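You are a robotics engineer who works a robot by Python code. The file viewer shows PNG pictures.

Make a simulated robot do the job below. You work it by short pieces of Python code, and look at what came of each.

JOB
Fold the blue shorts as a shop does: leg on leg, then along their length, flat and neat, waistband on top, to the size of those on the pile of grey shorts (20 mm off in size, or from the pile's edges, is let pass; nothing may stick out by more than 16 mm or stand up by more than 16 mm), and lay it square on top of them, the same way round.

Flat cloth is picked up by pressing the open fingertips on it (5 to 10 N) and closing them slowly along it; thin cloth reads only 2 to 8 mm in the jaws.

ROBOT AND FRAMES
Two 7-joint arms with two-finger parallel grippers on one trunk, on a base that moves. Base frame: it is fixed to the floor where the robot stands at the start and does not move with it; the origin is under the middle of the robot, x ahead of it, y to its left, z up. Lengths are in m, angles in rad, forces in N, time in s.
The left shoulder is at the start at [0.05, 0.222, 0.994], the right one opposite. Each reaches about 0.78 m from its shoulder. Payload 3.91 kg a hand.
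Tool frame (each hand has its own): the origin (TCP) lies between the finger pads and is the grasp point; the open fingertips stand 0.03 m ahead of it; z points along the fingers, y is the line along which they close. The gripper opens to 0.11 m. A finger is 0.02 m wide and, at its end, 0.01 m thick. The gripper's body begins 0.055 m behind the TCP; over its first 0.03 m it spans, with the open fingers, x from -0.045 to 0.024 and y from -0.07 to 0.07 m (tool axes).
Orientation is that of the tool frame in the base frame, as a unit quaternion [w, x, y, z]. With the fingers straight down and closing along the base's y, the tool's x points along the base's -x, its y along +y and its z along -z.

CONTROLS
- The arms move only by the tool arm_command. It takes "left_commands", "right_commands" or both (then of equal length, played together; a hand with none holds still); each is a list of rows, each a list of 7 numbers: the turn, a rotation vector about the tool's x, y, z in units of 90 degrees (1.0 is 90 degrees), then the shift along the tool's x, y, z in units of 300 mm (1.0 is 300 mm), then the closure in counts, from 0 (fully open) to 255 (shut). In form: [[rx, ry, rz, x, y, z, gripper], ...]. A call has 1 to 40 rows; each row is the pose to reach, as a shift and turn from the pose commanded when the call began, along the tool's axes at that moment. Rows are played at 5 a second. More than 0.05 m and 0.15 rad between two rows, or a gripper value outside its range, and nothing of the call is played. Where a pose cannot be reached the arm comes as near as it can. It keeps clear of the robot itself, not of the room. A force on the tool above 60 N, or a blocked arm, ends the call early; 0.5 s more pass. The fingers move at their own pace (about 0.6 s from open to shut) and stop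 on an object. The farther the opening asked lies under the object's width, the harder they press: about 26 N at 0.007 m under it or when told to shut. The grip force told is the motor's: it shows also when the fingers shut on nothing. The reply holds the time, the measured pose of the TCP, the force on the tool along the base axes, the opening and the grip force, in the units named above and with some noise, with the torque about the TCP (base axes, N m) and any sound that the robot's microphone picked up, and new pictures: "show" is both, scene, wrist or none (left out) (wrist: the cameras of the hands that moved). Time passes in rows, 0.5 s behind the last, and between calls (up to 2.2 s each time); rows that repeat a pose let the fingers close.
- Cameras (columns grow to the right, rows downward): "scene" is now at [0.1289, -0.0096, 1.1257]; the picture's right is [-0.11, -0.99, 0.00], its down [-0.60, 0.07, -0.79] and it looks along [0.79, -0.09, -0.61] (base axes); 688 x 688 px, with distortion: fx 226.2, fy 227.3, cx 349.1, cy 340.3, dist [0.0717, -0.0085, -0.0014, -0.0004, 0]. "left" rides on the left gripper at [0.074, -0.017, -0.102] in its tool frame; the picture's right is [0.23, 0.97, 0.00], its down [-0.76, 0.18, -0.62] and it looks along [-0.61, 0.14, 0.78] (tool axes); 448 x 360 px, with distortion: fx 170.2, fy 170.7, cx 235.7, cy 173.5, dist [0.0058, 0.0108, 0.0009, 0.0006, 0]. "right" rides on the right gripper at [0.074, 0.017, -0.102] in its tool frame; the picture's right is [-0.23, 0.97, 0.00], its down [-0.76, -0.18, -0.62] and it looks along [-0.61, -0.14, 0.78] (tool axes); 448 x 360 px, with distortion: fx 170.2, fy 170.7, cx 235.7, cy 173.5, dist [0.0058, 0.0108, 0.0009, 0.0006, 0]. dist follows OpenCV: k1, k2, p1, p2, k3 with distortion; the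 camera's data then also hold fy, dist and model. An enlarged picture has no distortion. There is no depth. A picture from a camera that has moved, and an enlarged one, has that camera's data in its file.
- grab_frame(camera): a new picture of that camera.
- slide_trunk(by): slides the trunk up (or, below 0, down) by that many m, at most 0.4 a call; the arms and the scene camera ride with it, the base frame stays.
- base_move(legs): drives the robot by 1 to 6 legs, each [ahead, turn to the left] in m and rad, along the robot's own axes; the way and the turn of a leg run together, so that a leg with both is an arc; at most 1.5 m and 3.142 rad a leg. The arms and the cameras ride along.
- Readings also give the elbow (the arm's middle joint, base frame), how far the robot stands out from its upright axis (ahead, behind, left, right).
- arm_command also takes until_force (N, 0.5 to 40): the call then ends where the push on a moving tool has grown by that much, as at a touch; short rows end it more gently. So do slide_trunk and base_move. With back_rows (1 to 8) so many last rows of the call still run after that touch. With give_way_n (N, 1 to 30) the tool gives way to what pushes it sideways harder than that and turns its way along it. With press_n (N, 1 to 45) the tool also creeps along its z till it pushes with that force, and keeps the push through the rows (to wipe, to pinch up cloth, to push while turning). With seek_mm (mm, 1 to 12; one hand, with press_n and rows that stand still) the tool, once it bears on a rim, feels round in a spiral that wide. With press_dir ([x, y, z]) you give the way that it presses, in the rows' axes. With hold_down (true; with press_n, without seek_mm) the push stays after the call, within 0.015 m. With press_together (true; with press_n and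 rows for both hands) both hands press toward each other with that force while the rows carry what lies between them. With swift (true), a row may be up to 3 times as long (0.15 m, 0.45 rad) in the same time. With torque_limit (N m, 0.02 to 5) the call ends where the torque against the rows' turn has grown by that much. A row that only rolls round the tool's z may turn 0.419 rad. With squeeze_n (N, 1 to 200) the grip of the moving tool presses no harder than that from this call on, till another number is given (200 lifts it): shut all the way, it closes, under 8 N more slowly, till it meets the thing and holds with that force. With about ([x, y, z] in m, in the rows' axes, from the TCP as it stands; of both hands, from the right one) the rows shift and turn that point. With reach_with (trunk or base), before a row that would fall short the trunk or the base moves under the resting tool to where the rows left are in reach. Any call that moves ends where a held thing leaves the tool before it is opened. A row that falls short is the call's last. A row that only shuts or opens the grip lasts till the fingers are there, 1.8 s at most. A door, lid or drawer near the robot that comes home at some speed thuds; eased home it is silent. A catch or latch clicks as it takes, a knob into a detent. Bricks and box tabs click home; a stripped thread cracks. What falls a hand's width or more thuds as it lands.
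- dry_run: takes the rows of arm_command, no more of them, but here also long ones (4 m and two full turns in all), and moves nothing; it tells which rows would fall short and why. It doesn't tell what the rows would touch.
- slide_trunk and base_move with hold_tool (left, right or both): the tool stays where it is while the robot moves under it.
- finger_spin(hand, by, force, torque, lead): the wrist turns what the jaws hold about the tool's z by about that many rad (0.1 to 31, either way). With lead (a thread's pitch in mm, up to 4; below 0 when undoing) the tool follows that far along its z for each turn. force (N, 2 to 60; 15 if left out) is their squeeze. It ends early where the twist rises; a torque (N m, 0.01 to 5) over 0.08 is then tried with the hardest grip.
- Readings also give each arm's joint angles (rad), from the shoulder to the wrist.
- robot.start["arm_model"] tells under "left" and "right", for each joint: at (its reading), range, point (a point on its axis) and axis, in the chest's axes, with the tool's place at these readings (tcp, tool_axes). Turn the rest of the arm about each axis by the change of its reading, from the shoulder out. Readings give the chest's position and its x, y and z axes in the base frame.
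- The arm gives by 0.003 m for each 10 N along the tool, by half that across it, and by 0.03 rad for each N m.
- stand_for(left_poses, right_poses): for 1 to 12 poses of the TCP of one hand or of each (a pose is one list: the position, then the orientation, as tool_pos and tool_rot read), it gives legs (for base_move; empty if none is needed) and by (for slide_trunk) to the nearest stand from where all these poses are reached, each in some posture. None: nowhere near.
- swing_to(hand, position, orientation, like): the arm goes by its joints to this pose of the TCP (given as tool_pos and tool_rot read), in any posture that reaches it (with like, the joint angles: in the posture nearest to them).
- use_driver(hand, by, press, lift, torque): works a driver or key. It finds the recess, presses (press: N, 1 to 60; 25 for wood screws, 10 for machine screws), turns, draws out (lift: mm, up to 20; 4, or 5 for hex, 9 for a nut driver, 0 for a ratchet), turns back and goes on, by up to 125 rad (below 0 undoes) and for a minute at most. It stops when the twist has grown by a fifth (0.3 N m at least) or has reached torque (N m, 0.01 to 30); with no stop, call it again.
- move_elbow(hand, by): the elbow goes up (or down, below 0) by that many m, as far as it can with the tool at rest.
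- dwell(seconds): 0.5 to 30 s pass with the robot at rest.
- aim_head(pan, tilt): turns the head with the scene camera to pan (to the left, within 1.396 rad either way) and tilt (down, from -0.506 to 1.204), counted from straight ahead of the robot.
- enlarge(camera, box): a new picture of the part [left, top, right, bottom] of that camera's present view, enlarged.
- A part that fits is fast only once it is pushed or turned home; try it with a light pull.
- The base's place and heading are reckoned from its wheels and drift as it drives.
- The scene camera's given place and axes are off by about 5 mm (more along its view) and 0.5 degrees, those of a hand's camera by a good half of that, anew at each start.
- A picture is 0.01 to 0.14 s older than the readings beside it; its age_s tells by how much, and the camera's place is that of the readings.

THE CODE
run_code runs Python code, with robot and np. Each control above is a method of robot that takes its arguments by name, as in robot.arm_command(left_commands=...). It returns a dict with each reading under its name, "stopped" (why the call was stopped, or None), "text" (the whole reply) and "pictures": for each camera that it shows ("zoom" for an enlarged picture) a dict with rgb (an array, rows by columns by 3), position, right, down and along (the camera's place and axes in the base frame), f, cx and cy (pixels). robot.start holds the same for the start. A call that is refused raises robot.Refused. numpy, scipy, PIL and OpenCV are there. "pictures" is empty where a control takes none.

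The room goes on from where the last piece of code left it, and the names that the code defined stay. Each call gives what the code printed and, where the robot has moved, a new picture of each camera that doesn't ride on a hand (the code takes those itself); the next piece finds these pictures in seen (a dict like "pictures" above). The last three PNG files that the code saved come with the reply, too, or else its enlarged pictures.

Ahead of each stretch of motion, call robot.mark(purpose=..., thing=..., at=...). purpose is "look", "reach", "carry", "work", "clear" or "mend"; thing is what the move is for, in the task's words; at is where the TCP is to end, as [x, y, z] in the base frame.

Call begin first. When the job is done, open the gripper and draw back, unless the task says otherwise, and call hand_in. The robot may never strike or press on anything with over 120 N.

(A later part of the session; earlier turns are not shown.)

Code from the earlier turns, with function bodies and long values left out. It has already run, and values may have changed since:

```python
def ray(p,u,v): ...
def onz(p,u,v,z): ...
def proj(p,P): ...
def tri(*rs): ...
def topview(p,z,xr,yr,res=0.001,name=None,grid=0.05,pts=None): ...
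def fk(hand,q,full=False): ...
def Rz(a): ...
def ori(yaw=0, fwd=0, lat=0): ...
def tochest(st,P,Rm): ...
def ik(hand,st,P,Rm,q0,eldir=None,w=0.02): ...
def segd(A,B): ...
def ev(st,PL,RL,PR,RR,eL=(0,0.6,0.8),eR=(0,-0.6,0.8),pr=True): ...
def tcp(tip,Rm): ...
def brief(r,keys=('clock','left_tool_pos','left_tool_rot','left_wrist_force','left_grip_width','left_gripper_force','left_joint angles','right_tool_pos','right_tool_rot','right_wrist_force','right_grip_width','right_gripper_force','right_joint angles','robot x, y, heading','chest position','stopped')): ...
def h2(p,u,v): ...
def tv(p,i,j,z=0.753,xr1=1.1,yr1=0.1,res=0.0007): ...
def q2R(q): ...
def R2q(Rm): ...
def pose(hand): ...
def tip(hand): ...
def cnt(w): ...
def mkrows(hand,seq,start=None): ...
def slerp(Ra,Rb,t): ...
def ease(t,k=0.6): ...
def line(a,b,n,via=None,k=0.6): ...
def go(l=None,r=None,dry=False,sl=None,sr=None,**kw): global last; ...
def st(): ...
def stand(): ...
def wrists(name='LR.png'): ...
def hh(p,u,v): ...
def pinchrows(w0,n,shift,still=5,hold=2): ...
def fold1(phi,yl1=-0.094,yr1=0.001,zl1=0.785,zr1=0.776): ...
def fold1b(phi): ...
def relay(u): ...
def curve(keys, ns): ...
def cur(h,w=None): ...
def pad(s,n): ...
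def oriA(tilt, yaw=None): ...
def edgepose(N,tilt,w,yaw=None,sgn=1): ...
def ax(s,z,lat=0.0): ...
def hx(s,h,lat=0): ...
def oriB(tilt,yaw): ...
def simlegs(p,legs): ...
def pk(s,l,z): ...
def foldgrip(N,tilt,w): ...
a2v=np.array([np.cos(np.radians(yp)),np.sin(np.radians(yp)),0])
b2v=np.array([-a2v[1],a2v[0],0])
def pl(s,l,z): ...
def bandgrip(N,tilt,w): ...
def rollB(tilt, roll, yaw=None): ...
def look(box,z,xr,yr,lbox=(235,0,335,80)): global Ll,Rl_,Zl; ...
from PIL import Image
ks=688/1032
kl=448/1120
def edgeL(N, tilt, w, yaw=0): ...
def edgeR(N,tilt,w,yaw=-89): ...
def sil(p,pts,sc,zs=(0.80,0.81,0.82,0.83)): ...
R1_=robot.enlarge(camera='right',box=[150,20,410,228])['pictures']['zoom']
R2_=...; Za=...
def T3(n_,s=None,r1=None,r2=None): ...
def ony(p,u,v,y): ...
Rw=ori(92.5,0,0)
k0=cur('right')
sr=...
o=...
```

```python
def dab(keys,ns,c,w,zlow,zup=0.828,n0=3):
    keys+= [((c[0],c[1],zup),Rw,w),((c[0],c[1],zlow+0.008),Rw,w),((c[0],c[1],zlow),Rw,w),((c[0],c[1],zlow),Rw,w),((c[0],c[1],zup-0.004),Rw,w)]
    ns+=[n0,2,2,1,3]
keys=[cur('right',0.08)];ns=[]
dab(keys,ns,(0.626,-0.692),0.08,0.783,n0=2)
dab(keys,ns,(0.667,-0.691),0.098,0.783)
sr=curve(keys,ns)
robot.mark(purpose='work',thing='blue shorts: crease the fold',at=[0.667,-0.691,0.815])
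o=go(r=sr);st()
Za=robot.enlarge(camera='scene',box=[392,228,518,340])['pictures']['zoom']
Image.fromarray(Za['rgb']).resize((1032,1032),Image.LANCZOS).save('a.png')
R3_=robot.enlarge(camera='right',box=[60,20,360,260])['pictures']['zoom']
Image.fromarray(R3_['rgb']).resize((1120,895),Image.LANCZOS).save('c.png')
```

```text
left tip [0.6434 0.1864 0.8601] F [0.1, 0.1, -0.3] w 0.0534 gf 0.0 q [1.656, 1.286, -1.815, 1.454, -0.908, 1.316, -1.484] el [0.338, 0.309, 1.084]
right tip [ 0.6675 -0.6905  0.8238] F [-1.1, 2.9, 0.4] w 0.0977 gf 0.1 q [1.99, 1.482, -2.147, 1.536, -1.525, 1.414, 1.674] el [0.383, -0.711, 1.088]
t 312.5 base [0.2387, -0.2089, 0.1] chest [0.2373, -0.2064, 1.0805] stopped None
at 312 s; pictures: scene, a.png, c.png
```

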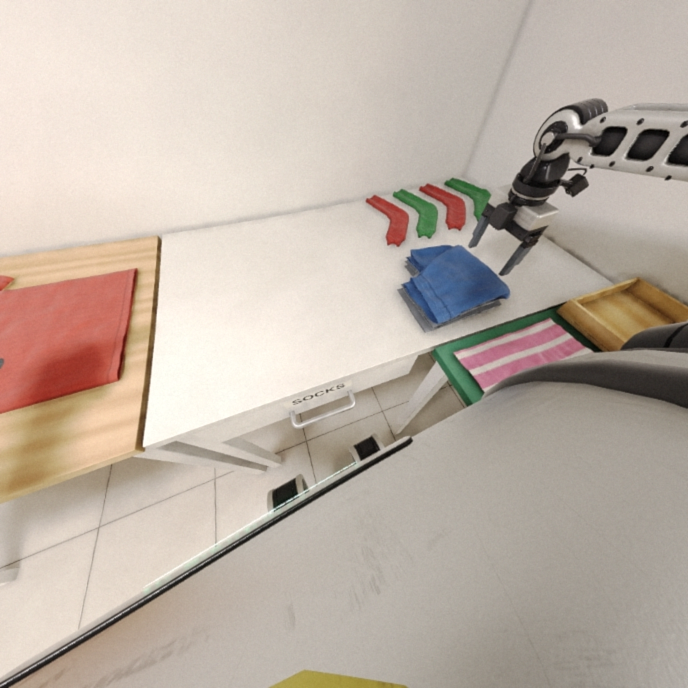

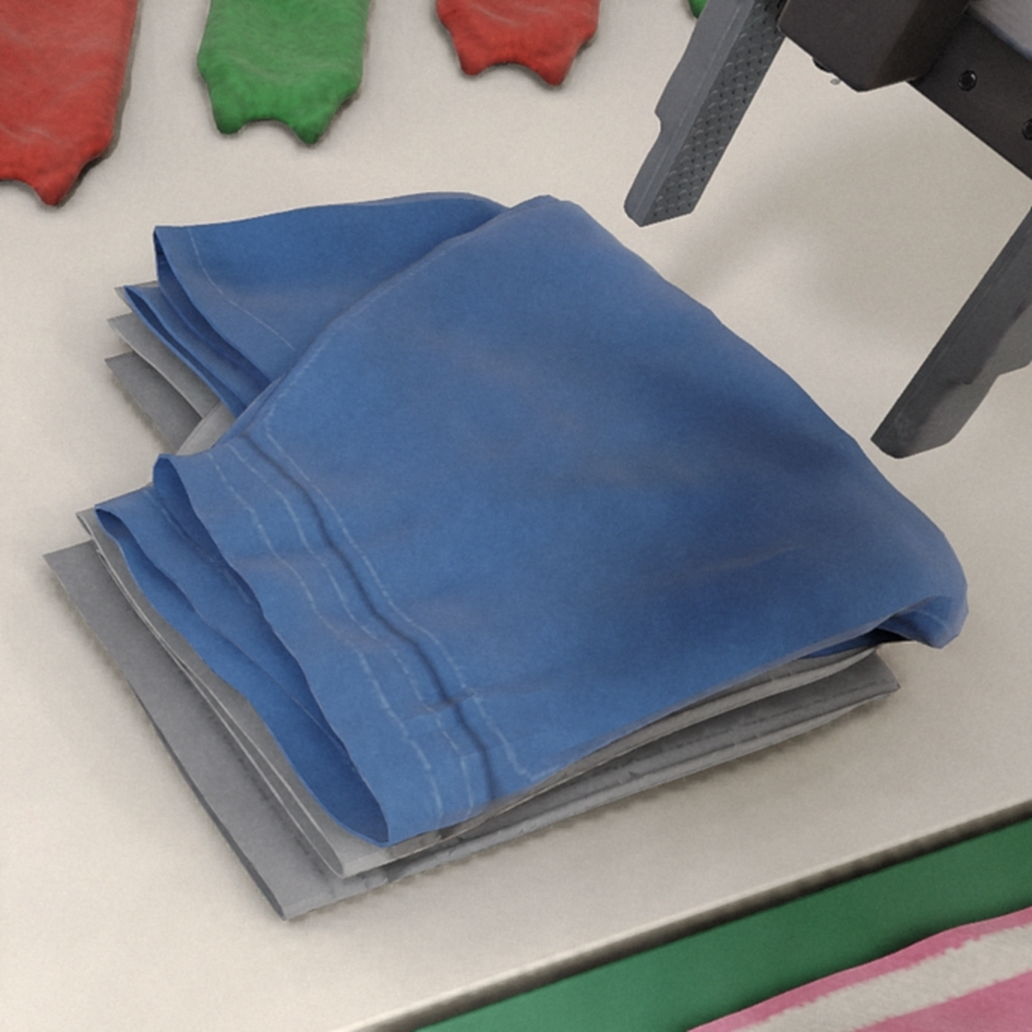

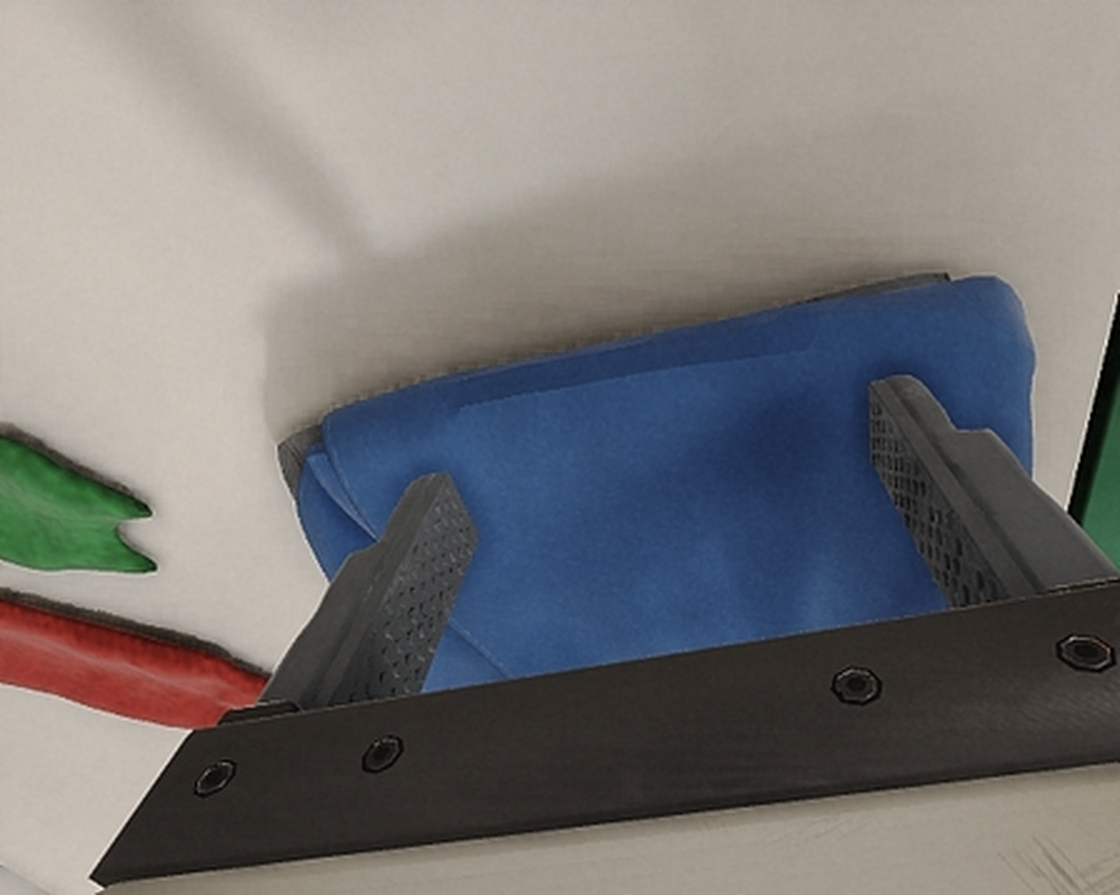

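```python
Rq=oriB(0,-85);Rq2=oriB(11,-85);k0=cur('right',0.098)
keys=[k0,((0.62,-0.66,0.845),slerp(k0[1],Rq,0.55),0.065),((0.581,-0.630,0.828),Rq,0.042),((0.580,-0.630,0.798),Rq,0.042),((0.579,-0.630,0.789),Rq,0.042),((0.579,-0.630,0.789),Rq,0.042),((0.578,-0.625,0.823),Rq,0.042),
 ((0.571,-0.548,0.822),Rq2,0.042),((0.570,-0.545,0.791),Rq2,0.042),((0.569,-0.545,0.781),Rq2,0.042),((0.569,-0.545,0.781),Rq2,0.042),((0.570,-0.542,0.825),Rq2,0.042)]
sr=curve(keys,[7,6,2,2,1,3,4,2,2,1,3])
o=go(r=sr,dry=True)
if 'every row' in o['text']:
    robot.mark(purpose='work',thing='blue shorts: press the seam edge flat',at=[0.569,-0.545,0.81])
    o=go(r=sr);st()
    robot.mark(purpose='clear',thing='blue shorts on the pile',at=[0.64,-0.31,0.82])
    sr=curve([cur('right',0.042),((0.60,-0.44,0.855),oriB(32,-88),0.05),((0.655,-0.33,0.805),oriB(55,-84),0.06)],[6,7])
    o=go(r=sr,dry=True)
    if 'every row' in o['text']:
        o=go(r=sr);st()
    R2_=robot.enlarge(camera='right',box=[245,0,429,140])['pictures']['zoom']
    Image.fromarray(R2_['rgb']).resize((1120,895),Image.LANCZOS).save('c.png')
    Za=robot.enlarge(camera='scene',box=[392,228,518,340])['pictures']['zoom']
    Image.fromarray(Za['rgb']).resize((1032,1032),Image.LANCZOS).save('a.png');print(R2_['position'])
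```

```text
every row is in reach
left tip [0.6433 0.1865 0.86  ] F [0.5, -0.1, -0.6] w 0.0534 gf 0.1 q [1.658, 1.286, -1.815, 1.454, -0.908, 1.318, -1.482] el [0.338, 0.309, 1.084]
right tip [ 0.5692 -0.5425  0.8252] F [-0.5, 0.4, -1.0] w 0.0418 gf 0.1 q [1.812, 1.513, -1.977, 2.32, -1.805, 1.585, 0.831] el [0.375, -0.713, 1.081]
t 319.4 base [0.2387, -0.2088, 0.1] chest [0.2373, -0.2063, 1.0799] stopped None
every row is in reach
left tip [0.6433 0.1864 0.8601] F [0.0, 0.0, -0.4] w 0.0534 gf 0.1 q [1.656, 1.286, -1.815, 1.454, -0.908, 1.316, -1.484] el [0.338, 0.309, 1.084]
right tip [ 0.6547 -0.3291  0.8046] F [-0.7, -1.3, -1.8] w 0.0589 gf 0.1 q [1.682, 0.007, -2.236, 1.522, -1.529, 1.876, 1.435] el [0.604, -0.379, 1.101]
t 322.5 base [0.2387, -0.2089, 0.1] chest [0.2372, -0.2063, 1.0805] stopped None
[ 0.7172 -0.2234  0.8934]
at 322 s; pictures: scene, c.png, a.png
```

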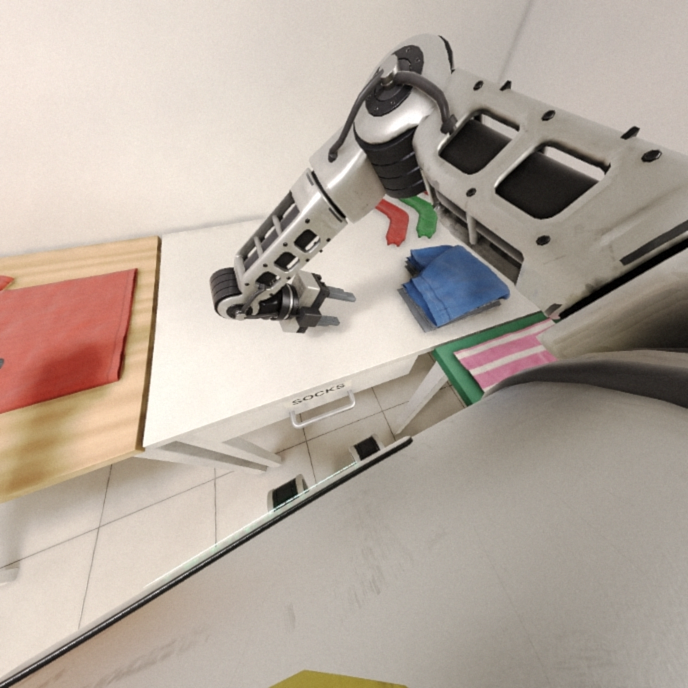

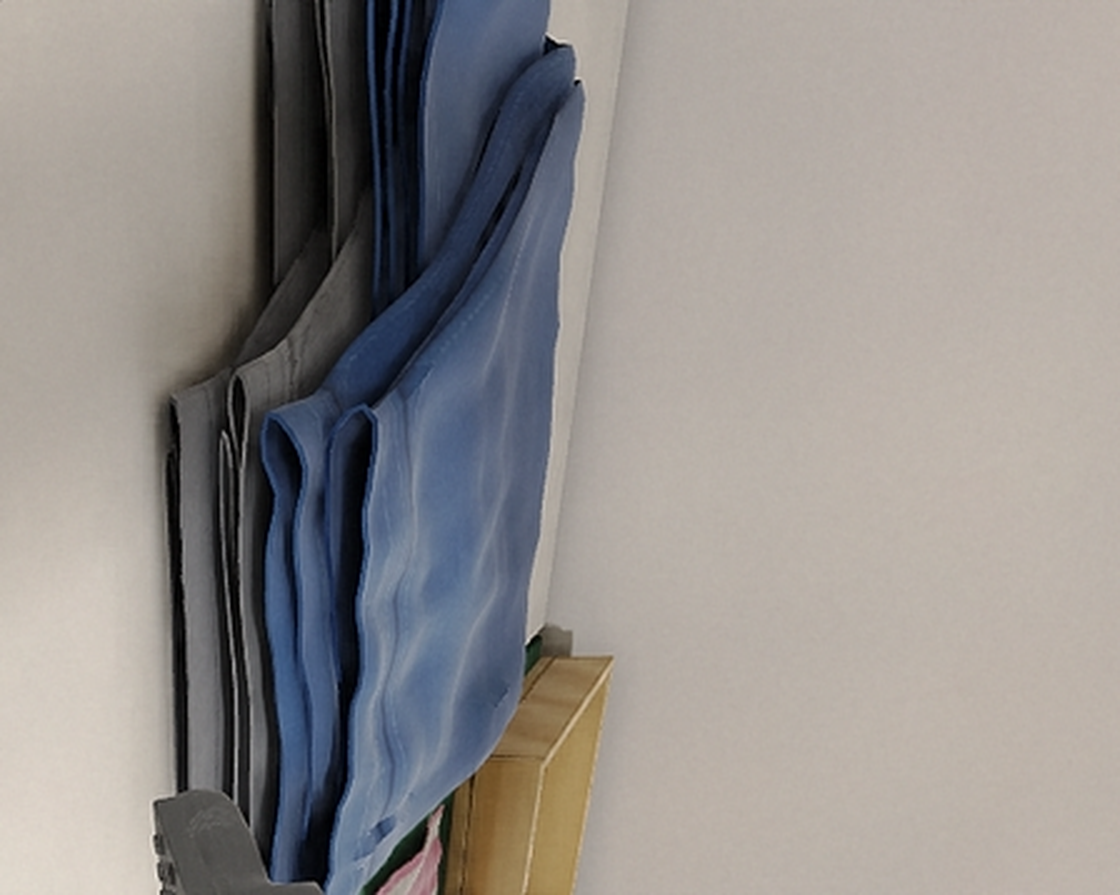

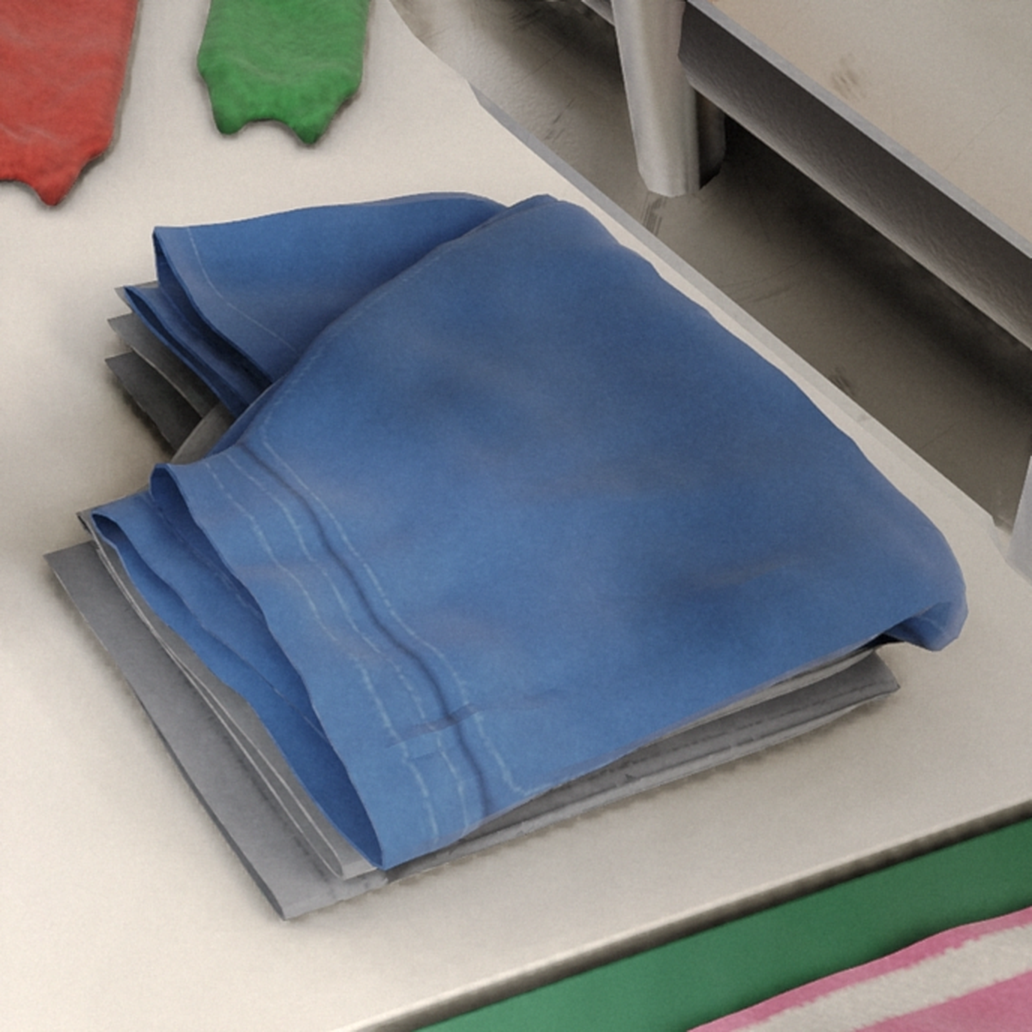

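```python
print('low-view silhouette: x,z if at y=-0.64,-0.67,-0.69')
for uv in((548,10),(574,50),(584,95),(572,180),(558,300),(548,450),(536,550),(524,650),(520,700),(500,745),(470,778)):
    print(uv,[ony(R2_,uv[0]*kl,uv[1]*kl,y)[[0,2]].round(3).tolist() for y in(-0.64,-0.67,-0.69)])
print('top band edge');
for uv in((376,415),(366,520),(362,600),(358,700),(345,790),(330,870)):print(uv,ony(R2_,uv[0]*kl,uv[1]*kl,-0.513).round(3))
T3('T band outer',(91,515),None,(270,413));T3('O band outer',(157,464),None,(364,405));T3('grey top outer',(77,513),None,(236,374))
R4_=robot.enlarge(camera='right',box=[255,0,365,60])['pictures']['zoom']
Image.fromarray(R4_['rgb']).resize((1120,895),Image.LANCZOS).save('c.png')
def sl_(P): return round(float(P@a2v),3),round(float(P@b2v),3)
for n_,uv,zz in(('blue band seam',(382,868),0.784),('blue seam -0.55',(530,800),0.786),('blue seam -0.6',(680,731),0.787),('blue seam -0.66',(840,652),0.788),('blue crotch corner',(942,651),0.783),('blue hem outer top',(154,227),0.797),('blue hem outer low',(124,285),0.779),('grey hem outer',(114,288),0.771),('grey top band seam',(346,878),0.774),('grey low band seam',(286,919),0.761),('grey low fold',(901,686),0.764)):
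    P=onz(Za,uv[0]*ks,uv[1]*ks,zz);print(n_,P.round(3),sl_(P))
S=robot.grab_frame(camera='scene')['pictures']['scene'];Image.fromarray(S['rgb']).resize((1032,1032)).save('a.png')
```

```text
low-view silhouette: x,z if at y=-0.64,-0.67,-0.69
(548, 10) [[0.771, 0.805], [0.774, 0.798], [0.777, 0.794]]
(574, 50) [[0.761, 0.812], [0.764, 0.806], [0.766, 0.803]]
(584, 95) [[0.751, 0.816], [0.754, 0.81], [0.755, 0.807]]
(572, 180) [[0.733, 0.816], [0.735, 0.81], [0.735, 0.806]]
(558, 300) [[0.706, 0.816], [0.705, 0.81], [0.705, 0.807]]
(548, 450) [[0.668, 0.818], [0.664, 0.813], [0.662, 0.809]]
(536, 550) [[0.64, 0.819], [0.634, 0.813], [0.63, 0.81]]
(524, 650) [[0.609, 0.819], [0.601, 0.813], [0.596, 0.81]]
(520, 700) [[0.592, 0.82], [0.583, 0.814], [0.577, 0.811]]
(500, 745) [[0.576, 0.815], [0.566, 0.809], [0.559, 0.806]]
(470, 778) [[0.564, 0.806], [0.553, 0.8], [0.545, 0.796]]
top band edge
(376, 415) [ 0.694 -0.513  0.805]
(366, 520) [ 0.672 -0.513  0.804]
(362, 600) [ 0.654 -0.513  0.804]
(358, 700) [ 0.63  -0.513  0.804]
(345, 790) [ 0.605 -0.513  0.801]
(330, 870) [ 0.581 -0.513  0.798]
T band outer [ 0.6966 -0.497   0.7836] [0.0027, 0.0027]
O band outer [ 0.6945 -0.5135  0.7996] [0.0025, 0.0025]
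grey top outer [ 0.7054 -0.4986  0.7754] [0.0023, 0.0023]
blue band seam [ 0.553 -0.506  0.784] (0.538, 0.521)
blue seam -0.55 [ 0.558 -0.552  0.786] (0.586, 0.523)
blue seam -0.6 [ 0.563 -0.603  0.787] (0.636, 0.525)
blue seam -0.66 [ 0.571 -0.661  0.788] (0.694, 0.53)
blue crotch corner [ 0.565 -0.693  0.783] (0.726, 0.521)
blue hem outer top [ 0.791 -0.565  0.797] (0.612, 0.755)
blue hem outer low [ 0.788 -0.557  0.779] (0.604, 0.753)
grey hem outer [ 0.797 -0.559  0.771] (0.607, 0.761)
grey top band seam [ 0.559 -0.502  0.774] (0.535, 0.527)
grey low band seam [ 0.559 -0.489  0.761] (0.522, 0.528)
grey low fold [ 0.568 -0.695  0.764] (0.728, 0.525)
at 322 s; pictures: c.png, a.png
```

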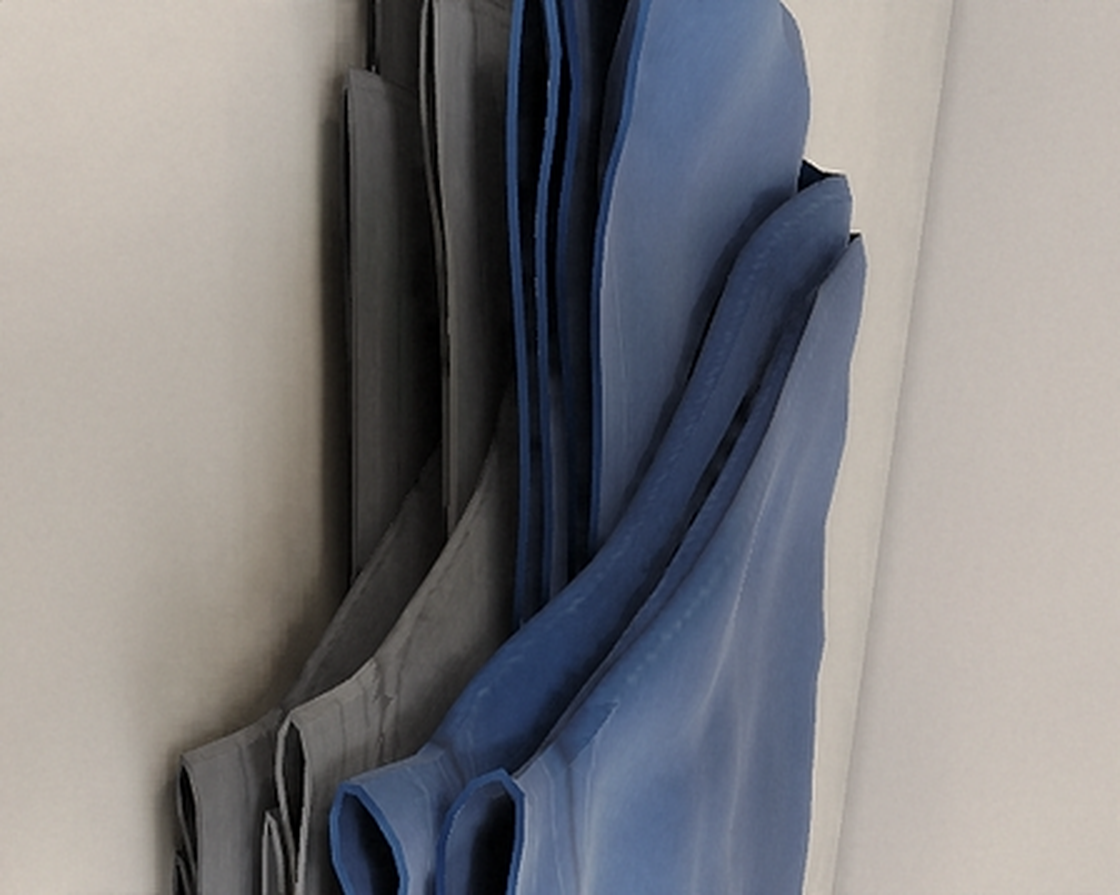

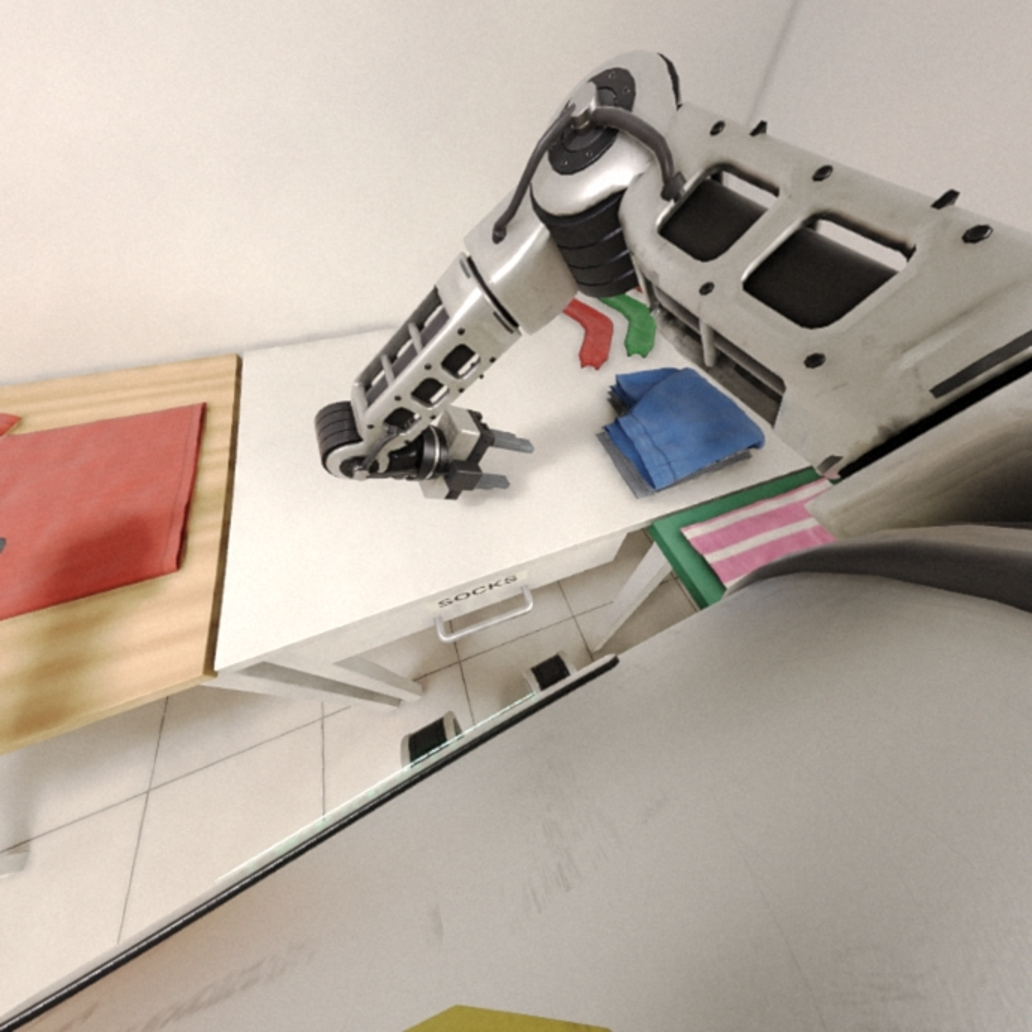

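Request:
hand_in()

```text
Handed in.
```

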